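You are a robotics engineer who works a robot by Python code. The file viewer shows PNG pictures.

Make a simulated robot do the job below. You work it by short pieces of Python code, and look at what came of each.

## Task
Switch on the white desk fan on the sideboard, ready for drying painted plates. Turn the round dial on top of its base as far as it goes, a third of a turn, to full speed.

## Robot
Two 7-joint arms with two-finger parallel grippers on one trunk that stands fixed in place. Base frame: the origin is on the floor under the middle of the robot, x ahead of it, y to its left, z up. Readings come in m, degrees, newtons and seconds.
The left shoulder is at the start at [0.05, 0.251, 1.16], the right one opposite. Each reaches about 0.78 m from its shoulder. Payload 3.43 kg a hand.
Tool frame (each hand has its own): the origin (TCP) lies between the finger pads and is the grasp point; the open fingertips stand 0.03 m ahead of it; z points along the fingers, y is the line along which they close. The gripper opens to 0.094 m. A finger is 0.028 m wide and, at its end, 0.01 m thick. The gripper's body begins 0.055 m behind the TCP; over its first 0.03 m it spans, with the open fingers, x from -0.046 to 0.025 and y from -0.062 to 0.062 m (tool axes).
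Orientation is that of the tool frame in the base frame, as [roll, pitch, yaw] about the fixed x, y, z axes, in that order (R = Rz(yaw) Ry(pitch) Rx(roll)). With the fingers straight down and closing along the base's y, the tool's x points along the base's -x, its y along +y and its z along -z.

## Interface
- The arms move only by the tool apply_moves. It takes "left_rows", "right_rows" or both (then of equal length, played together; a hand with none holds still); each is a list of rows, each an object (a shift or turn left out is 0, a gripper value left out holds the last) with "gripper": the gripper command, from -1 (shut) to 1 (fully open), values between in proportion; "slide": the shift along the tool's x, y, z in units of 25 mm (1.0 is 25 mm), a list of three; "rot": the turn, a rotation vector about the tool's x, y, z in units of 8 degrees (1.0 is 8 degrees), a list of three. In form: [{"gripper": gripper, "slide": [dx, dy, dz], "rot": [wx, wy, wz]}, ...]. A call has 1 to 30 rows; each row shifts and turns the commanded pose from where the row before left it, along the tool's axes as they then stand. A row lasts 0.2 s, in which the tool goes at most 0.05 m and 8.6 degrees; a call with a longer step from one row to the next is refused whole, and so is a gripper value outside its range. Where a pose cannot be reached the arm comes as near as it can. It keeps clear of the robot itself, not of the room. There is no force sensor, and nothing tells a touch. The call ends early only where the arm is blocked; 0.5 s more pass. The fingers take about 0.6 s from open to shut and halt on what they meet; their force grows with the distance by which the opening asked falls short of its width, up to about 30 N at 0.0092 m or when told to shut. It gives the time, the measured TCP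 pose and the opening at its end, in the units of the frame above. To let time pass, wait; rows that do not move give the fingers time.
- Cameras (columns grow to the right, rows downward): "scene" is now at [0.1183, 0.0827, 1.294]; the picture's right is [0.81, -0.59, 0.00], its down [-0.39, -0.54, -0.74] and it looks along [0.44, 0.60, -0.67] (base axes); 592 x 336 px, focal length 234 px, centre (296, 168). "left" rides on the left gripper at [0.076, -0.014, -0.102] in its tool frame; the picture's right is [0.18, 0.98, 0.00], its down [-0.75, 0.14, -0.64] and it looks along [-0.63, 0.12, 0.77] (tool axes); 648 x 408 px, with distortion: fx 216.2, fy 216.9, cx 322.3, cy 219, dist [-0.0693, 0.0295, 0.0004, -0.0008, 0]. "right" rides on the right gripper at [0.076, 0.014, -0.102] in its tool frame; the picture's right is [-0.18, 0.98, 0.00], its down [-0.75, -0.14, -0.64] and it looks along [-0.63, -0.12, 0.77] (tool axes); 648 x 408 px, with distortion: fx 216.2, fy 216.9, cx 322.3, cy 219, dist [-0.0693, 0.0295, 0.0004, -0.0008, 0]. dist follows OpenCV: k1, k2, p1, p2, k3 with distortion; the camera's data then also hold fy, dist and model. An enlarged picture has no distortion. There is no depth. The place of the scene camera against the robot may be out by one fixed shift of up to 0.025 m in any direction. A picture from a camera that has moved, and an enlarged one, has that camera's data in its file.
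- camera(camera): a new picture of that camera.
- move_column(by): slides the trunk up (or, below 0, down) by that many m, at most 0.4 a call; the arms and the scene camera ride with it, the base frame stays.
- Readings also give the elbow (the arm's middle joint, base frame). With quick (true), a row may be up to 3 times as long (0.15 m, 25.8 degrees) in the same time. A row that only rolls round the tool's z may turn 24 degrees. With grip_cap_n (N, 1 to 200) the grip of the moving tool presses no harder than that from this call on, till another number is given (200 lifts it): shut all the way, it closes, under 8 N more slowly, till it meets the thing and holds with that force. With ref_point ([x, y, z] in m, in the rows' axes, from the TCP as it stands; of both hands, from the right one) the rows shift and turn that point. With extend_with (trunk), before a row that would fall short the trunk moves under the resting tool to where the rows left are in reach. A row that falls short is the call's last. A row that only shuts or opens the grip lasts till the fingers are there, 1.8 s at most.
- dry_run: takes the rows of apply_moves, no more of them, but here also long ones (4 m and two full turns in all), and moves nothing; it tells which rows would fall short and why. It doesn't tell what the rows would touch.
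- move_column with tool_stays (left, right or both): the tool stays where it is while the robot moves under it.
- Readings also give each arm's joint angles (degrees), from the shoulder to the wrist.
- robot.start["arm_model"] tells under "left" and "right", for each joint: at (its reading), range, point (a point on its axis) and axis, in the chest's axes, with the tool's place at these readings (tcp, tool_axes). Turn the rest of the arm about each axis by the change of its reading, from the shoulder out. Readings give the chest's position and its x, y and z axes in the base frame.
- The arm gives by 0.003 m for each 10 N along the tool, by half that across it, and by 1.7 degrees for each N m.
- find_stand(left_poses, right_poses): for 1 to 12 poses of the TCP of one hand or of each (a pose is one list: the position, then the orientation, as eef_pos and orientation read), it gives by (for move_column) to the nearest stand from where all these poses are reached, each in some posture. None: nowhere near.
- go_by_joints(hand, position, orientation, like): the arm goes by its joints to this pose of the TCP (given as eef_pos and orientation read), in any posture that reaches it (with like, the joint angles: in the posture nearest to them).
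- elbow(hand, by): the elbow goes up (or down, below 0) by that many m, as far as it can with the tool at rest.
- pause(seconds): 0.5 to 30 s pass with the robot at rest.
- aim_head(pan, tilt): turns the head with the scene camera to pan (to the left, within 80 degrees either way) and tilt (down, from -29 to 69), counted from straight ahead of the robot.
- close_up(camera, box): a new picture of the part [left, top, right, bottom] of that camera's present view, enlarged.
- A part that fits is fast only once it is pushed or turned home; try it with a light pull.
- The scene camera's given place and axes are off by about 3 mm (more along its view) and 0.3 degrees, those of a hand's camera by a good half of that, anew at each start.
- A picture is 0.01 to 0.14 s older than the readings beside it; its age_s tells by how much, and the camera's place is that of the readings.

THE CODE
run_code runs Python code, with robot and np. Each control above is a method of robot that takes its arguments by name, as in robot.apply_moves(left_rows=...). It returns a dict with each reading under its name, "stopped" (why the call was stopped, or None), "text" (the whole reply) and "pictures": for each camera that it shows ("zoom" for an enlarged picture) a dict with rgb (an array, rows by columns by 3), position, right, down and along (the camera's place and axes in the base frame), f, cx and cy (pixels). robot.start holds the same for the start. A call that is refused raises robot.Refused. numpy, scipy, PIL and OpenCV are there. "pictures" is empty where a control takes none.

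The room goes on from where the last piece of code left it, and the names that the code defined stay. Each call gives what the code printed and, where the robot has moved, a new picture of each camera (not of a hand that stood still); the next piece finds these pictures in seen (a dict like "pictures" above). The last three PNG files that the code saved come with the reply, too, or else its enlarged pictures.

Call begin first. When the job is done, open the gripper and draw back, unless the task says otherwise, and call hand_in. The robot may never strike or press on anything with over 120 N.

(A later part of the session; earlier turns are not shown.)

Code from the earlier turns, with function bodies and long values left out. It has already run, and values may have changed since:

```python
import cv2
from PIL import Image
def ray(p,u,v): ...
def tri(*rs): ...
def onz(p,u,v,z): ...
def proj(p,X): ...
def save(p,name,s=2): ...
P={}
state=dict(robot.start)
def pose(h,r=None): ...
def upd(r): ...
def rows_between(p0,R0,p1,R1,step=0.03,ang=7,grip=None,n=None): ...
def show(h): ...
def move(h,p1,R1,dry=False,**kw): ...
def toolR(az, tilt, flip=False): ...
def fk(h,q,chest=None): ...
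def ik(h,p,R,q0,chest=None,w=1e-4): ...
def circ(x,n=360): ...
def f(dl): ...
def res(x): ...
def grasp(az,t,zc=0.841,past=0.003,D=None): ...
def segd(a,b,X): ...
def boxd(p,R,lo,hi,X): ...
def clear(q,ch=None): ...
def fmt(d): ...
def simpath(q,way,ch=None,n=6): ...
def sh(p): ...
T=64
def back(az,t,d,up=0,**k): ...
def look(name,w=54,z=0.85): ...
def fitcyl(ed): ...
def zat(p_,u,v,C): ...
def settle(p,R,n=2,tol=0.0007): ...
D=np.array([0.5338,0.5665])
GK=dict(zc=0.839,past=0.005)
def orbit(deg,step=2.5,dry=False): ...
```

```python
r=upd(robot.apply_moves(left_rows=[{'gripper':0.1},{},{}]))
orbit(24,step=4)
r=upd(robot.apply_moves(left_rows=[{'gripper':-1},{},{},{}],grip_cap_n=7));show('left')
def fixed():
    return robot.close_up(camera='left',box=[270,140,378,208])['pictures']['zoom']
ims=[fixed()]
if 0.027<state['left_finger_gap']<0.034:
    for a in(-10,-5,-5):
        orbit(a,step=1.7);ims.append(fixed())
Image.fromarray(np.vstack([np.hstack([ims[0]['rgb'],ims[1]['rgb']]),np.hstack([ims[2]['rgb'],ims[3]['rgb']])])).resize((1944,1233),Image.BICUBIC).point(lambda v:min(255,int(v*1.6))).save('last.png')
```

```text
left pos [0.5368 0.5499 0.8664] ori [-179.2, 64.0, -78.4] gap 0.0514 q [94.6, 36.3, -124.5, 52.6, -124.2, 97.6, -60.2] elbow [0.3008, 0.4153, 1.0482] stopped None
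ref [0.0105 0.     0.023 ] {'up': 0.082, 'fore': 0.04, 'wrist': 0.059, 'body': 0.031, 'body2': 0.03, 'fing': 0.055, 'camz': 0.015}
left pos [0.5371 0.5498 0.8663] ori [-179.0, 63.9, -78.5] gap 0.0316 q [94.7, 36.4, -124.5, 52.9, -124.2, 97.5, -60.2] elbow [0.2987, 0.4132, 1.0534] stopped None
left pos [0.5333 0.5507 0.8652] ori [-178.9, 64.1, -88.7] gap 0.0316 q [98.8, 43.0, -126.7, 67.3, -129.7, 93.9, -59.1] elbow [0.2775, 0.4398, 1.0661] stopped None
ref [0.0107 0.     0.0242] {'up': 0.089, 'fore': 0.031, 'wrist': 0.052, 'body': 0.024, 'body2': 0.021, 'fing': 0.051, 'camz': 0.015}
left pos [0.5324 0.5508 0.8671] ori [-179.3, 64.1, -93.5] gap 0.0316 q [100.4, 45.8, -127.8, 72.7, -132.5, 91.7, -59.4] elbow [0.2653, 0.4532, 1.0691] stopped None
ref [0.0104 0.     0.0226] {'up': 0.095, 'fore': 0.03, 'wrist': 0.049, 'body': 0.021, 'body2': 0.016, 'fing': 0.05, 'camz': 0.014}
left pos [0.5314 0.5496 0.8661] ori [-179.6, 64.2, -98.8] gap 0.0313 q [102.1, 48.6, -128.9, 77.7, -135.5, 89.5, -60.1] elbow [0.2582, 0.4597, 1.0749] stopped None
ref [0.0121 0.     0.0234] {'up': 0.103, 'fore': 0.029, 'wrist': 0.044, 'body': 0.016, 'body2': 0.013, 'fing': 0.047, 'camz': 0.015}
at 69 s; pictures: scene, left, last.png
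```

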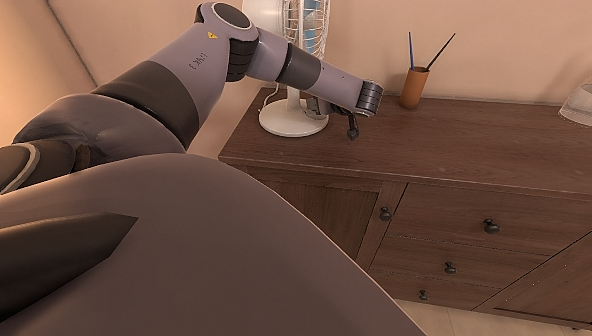

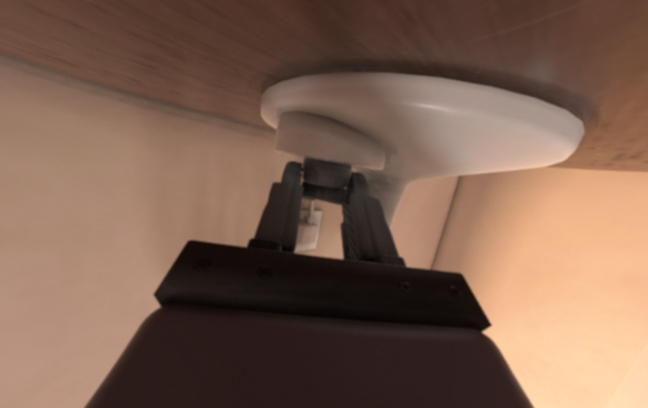

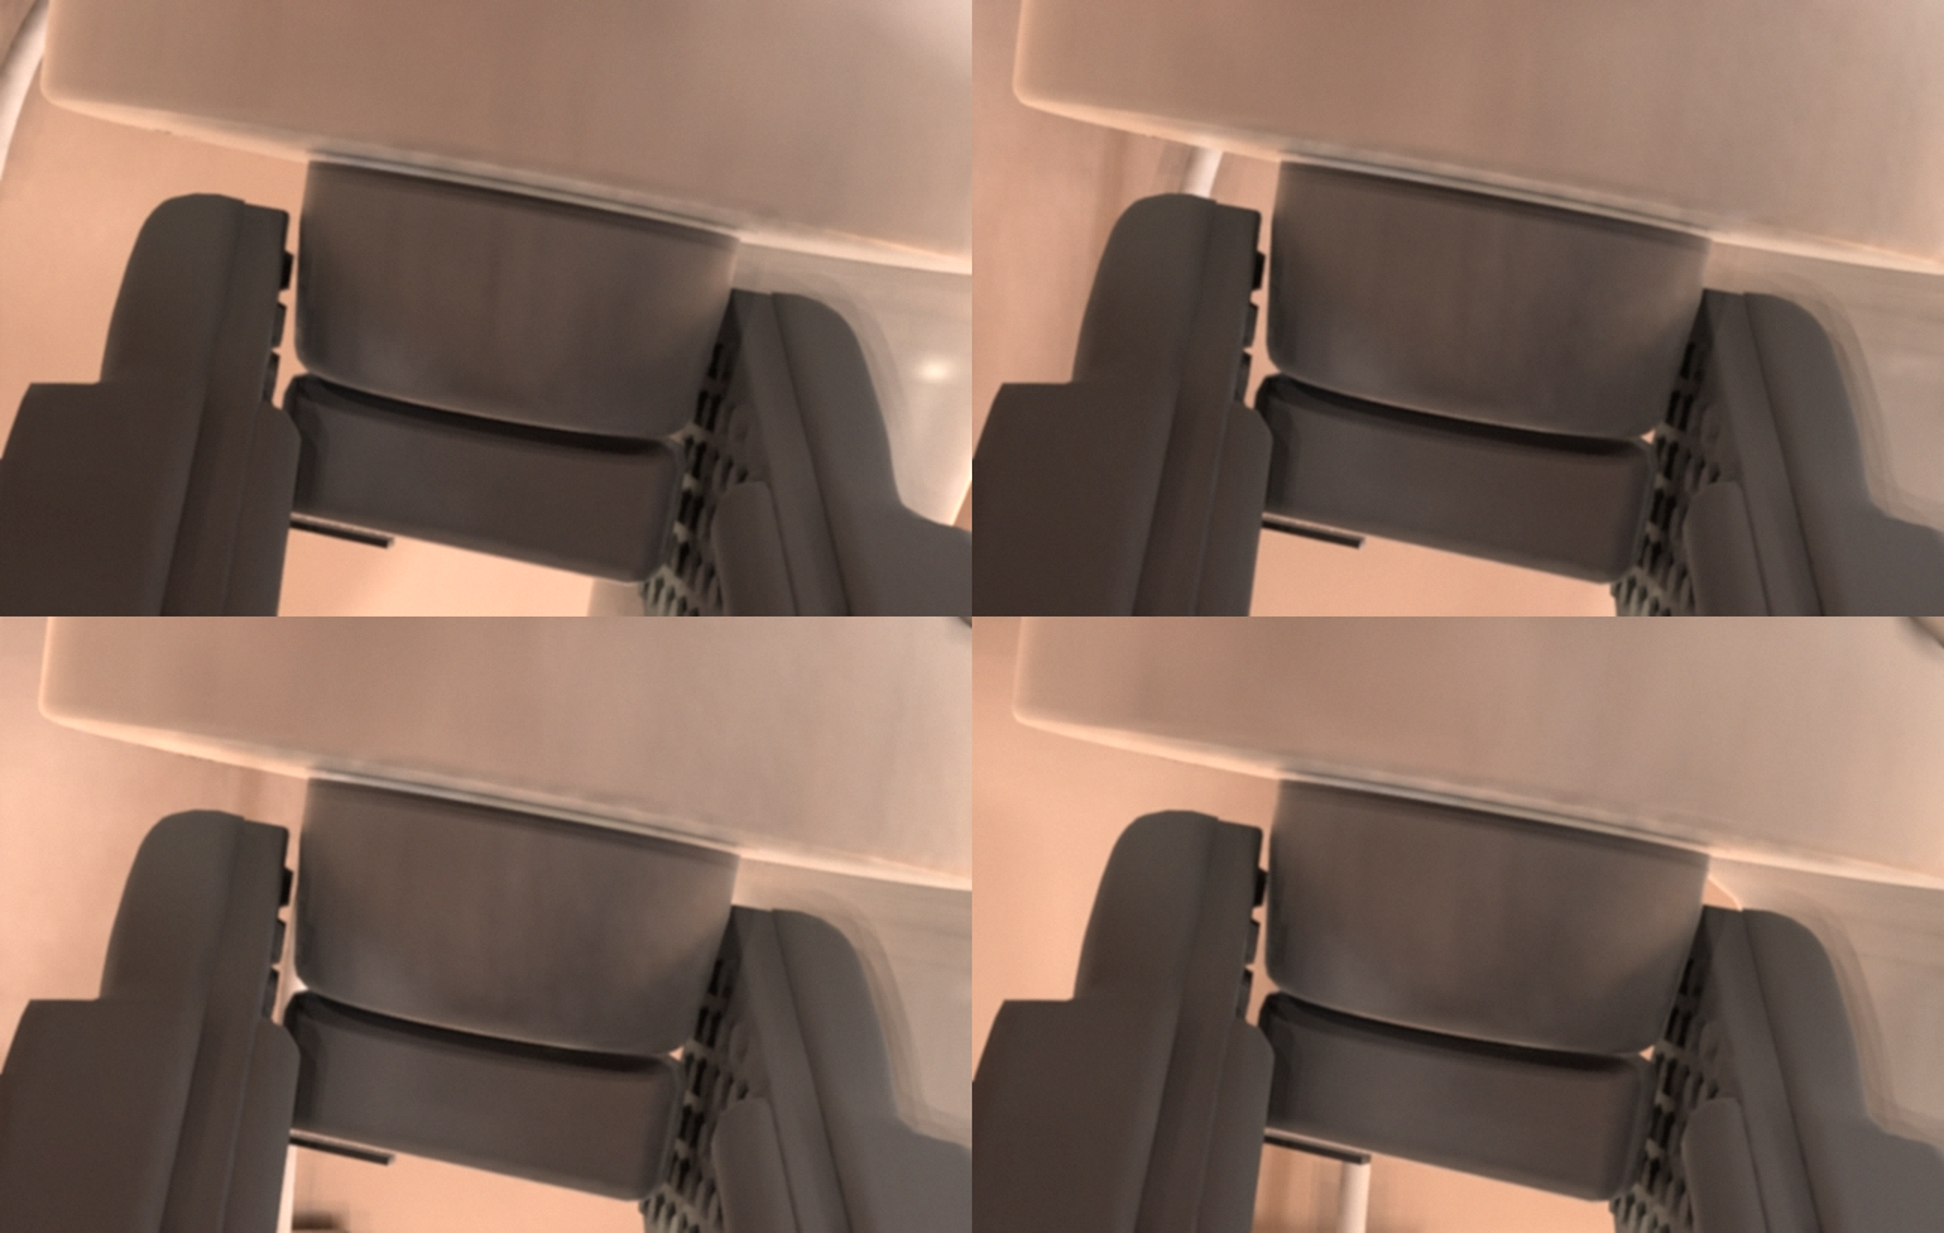

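```python
orbit(-3,step=1.5);a=fixed()
r=upd(robot.apply_moves(left_rows=[{'gripper':0.2},{},{}]));show('left');b=fixed()
Image.fromarray(np.vstack([np.hstack([ims[2]['rgb'],ims[3]['rgb']]),np.hstack([a['rgb'],b['rgb']])])).resize((1944,1233),Image.BICUBIC).point(lambda v:min(255,int(v*1.6))).save('last.png')
```

```text
left pos [0.5299 0.5512 0.866 ] ori [-178.8, 64.1, -101.2] gap 0.0312 q [103.1, 50.7, -129.5, 81.0, -137.8, 87.7, -60.3] elbow [0.2489, 0.4727, 1.0767] stopped None
ref [0.0107 0.     0.0241] {'up': 0.109, 'fore': 0.029, 'wrist': 0.041, 'body': 0.015, 'body2': 0.012, 'fing': 0.047, 'camz': 0.014}
left pos [0.5292 0.5497 0.8647] ori [-178.8, 64.1, -101.2] gap 0.056 q [103.1, 50.7, -129.5, 81.2, -137.8, 87.8, -60.1] elbow [0.2476, 0.4689, 1.0752] stopped None
at 73 s; pictures: scene, left, last.png
```

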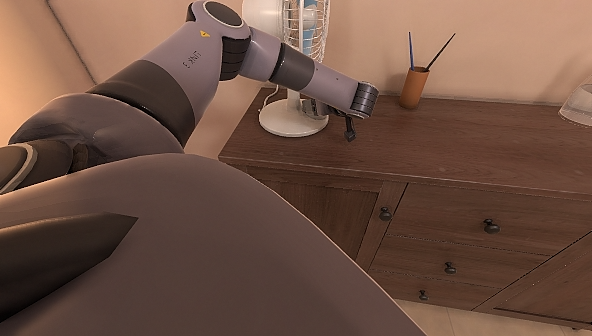

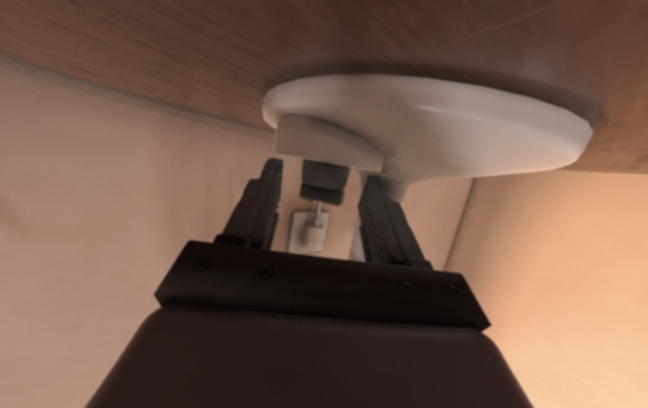

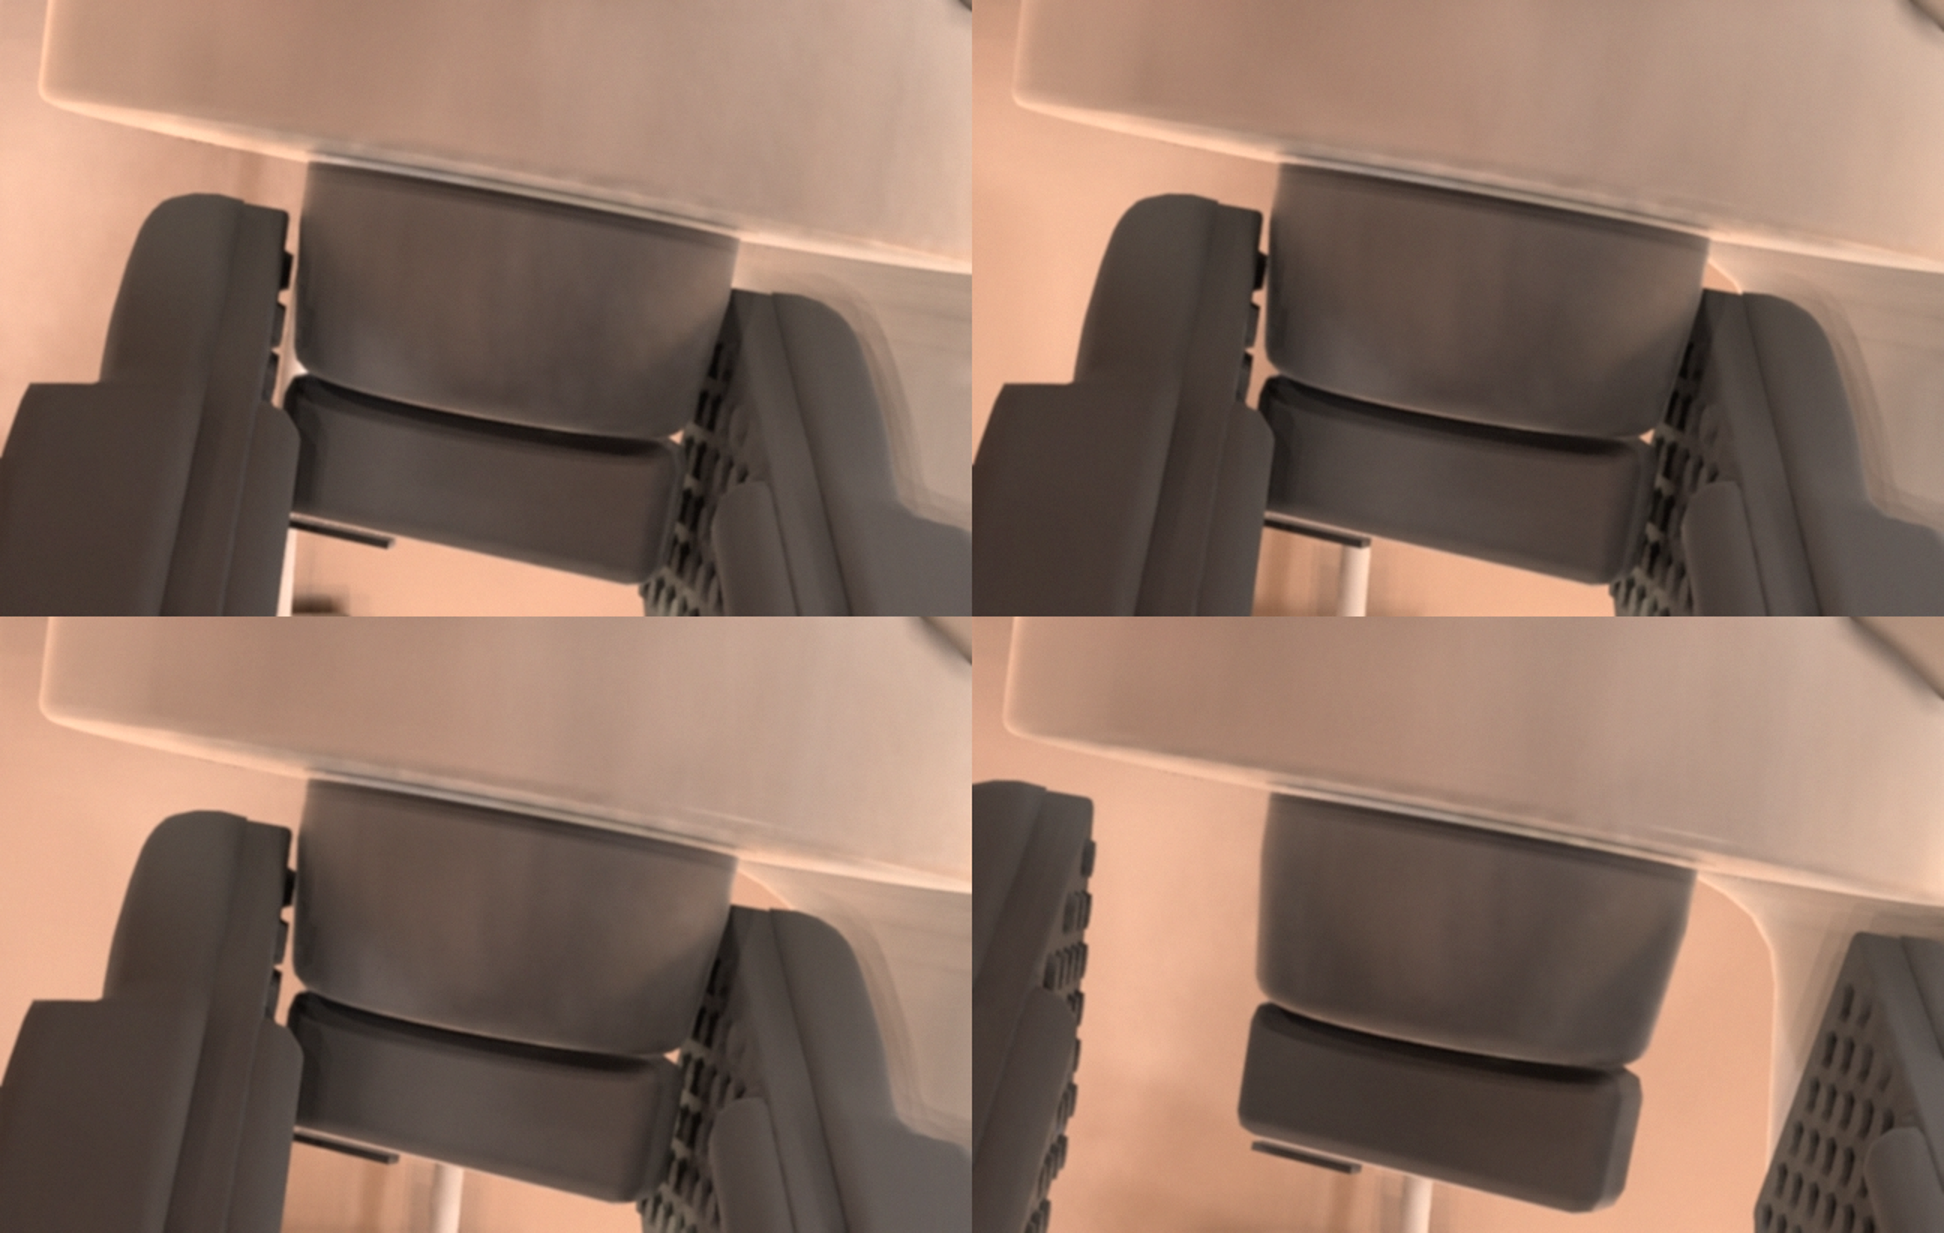

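```python
orbit(10,step=4)
move('left',*back(-92,T,0.07),step=0.012,ang=3)
move('left',[0.56,0.39,0.97],toolR(-100,58),step=0.02,ang=4,grip=1)
e1=look('e1',54)
e2=sh(robot.close_up(camera='scene',box=[285,92,345,126])['pictures']['zoom']);save(e2,'e2.png')
```

```text
left pos [0.5327 0.552  0.8669] ori [-178.9, 64.1, -91.5] gap 0.056 q [99.7, 44.8, -127.1, 70.7, -131.6, 92.6, -59.2] elbow [0.2708, 0.4519, 1.0656] stopped None
ref [0.0092 0.     0.0238] {'up': 0.093, 'fore': 0.03, 'wrist': 0.05, 'body': 0.022, 'body2': 0.018, 'fing': 0.05, 'camz': 0.015}
left pos [0.5328 0.4839 0.8961] ori [179.6, 64.0, -92.4] gap 0.056 q [102.3, 40.0, -125.0, 76.4, -127.6, 102.2, -56.2] elbow [0.2872, 0.4304, 1.0905] stopped None
left pos [0.5569 0.3903 0.9699] ori [-179.6, 58.1, -99.6] gap 0.094 q [109.3, 32.4, -117.7, 77.9, -120.7, 107.0, -62.5] elbow [0.3006, 0.3945, 1.1252] stopped None
at 79 s; pictures: scene, left, e1.png, e2.png
```

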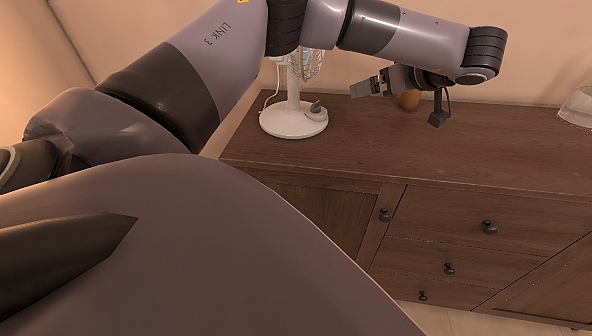

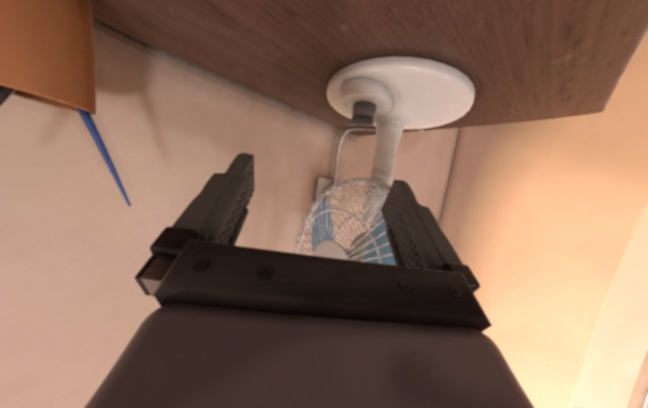

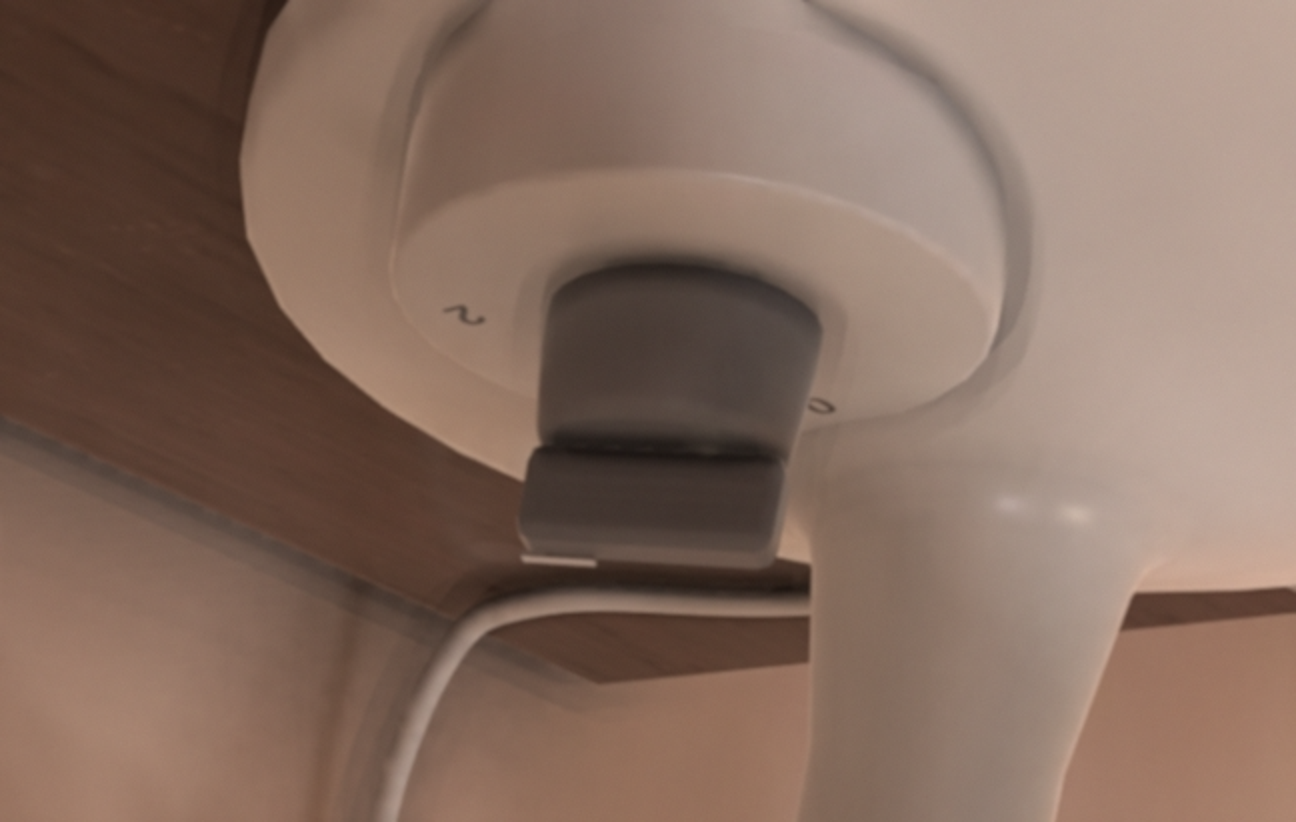

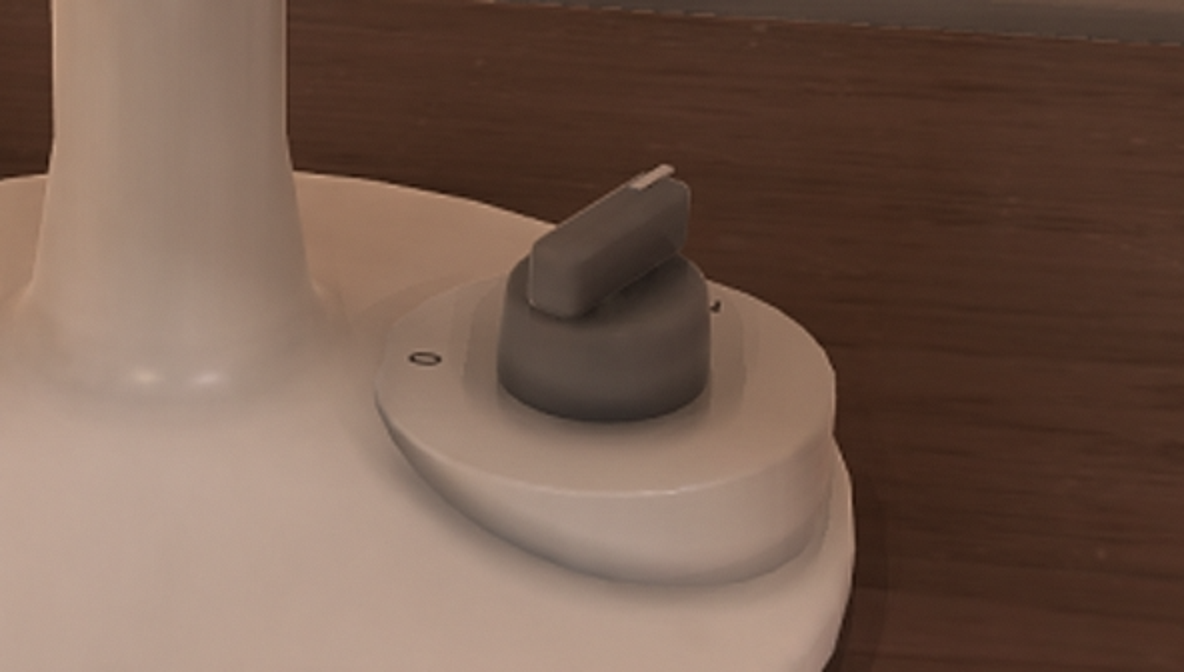

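```python
zt=zat(e2,600,215,D);a=onz(e2,668/2,169/2,zt);b=onz(e2,636/2,187/2,zt);print('pointer az (scene)',np.degrees(np.arctan2(*(a-b)[1::-1])))
a=onz(e2,672/2,180/2,zt);b=onz(e2,553/2,245/2,zt);print('ridge az (scene)',np.degrees(np.arctan2(*(a-b)[1::-1])))
z0_=onz(e2,425/2,358/2,0.838);print('zero mark',z0_,P['zero'],'az',np.degrees(np.arctan2(z0_[1]-D[1],z0_[0]-D[0])))
r=move('left',[0.50,0.20,1.04],toolR(-150,50),dry=True)
if 'every row' in r['text']: move('left',[0.50,0.20,1.04],toolR(-150,50),step=0.02,ang=5,grip_cap_n=200)
fr=[]
for i in range(3):
    fr.append(robot.close_up(camera='left',box=[420,20,640,260])['pictures']['zoom']['rgb']);robot.pause(seconds=0.7)
fr.append(cv2.resize(robot.close_up(camera='scene',box=[285,92,345,126])['pictures']['zoom']['rgb'],(648,411)))
Image.fromarray(np.vstack([np.hstack(fr[:2]),np.hstack(fr[2:])])).save('spin.png')
```

```text
pointer az (scene) 12.564938277722488
ridge az (scene) 11.674643951891971
zero mark [0.5106846  0.58023511 0.838     ] [0.51372083 0.58389561 0.83709416] az 149.28133221357342
every row is in reach
left pos [0.5024 0.2018 1.0419] ori [180.0, 49.7, -149.8] gap 0.094 q [120.7, 33.2, -103.0, 110.1, -113.0, 97.3, -78.3] elbow [0.2769, 0.4005, 1.1782] stopped None
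at 86 s; pictures: scene, left, spin.png
```

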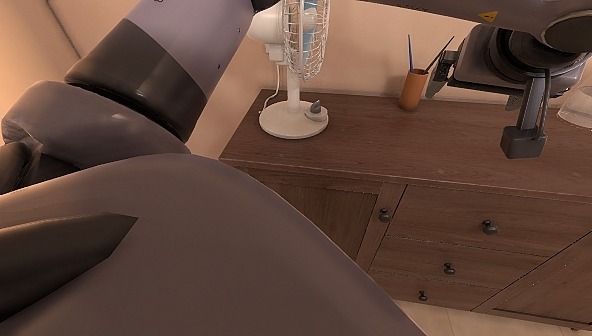

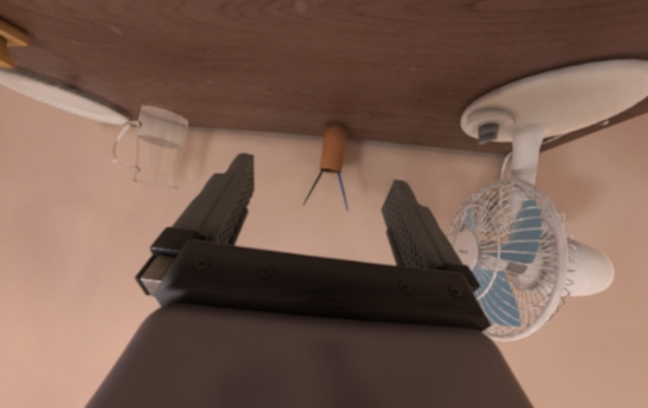

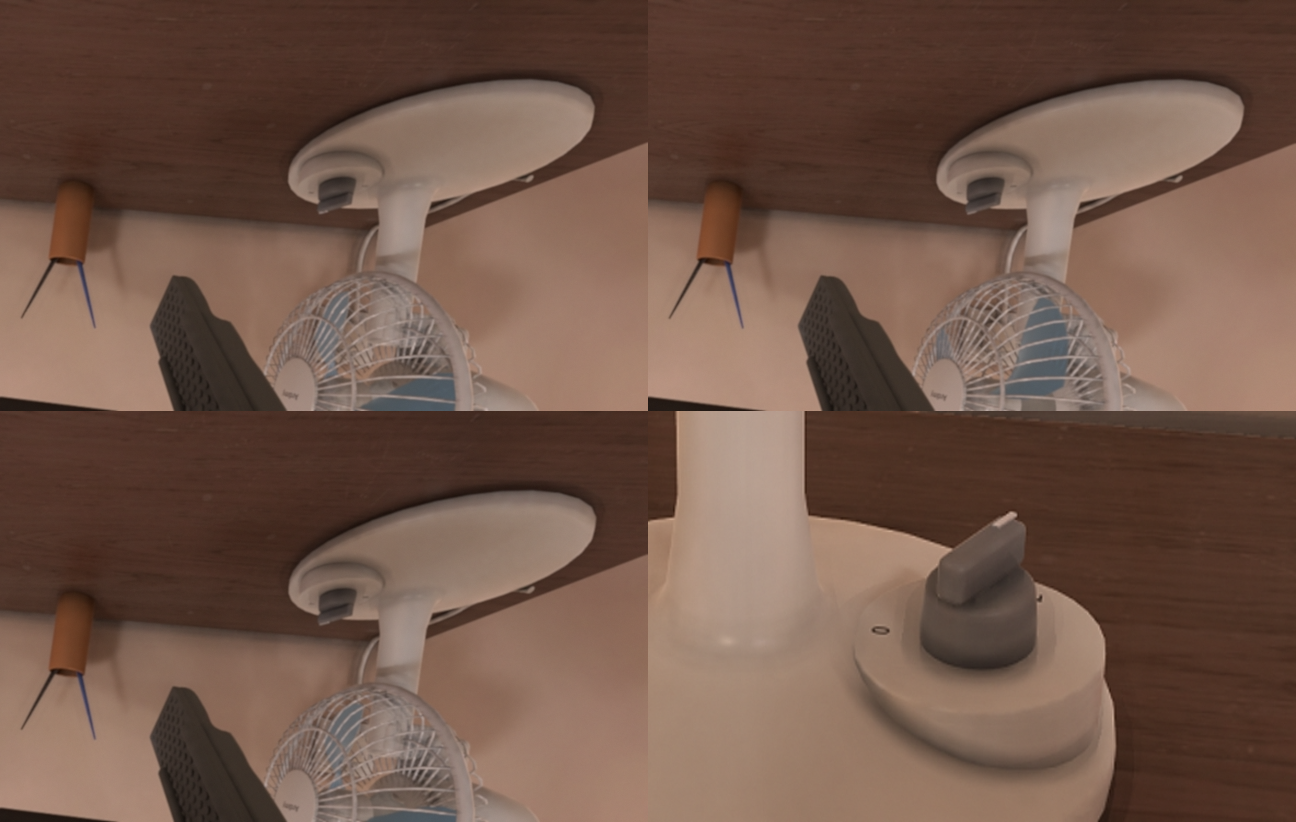

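Request:
hand_in()

```text
Handed in.
```

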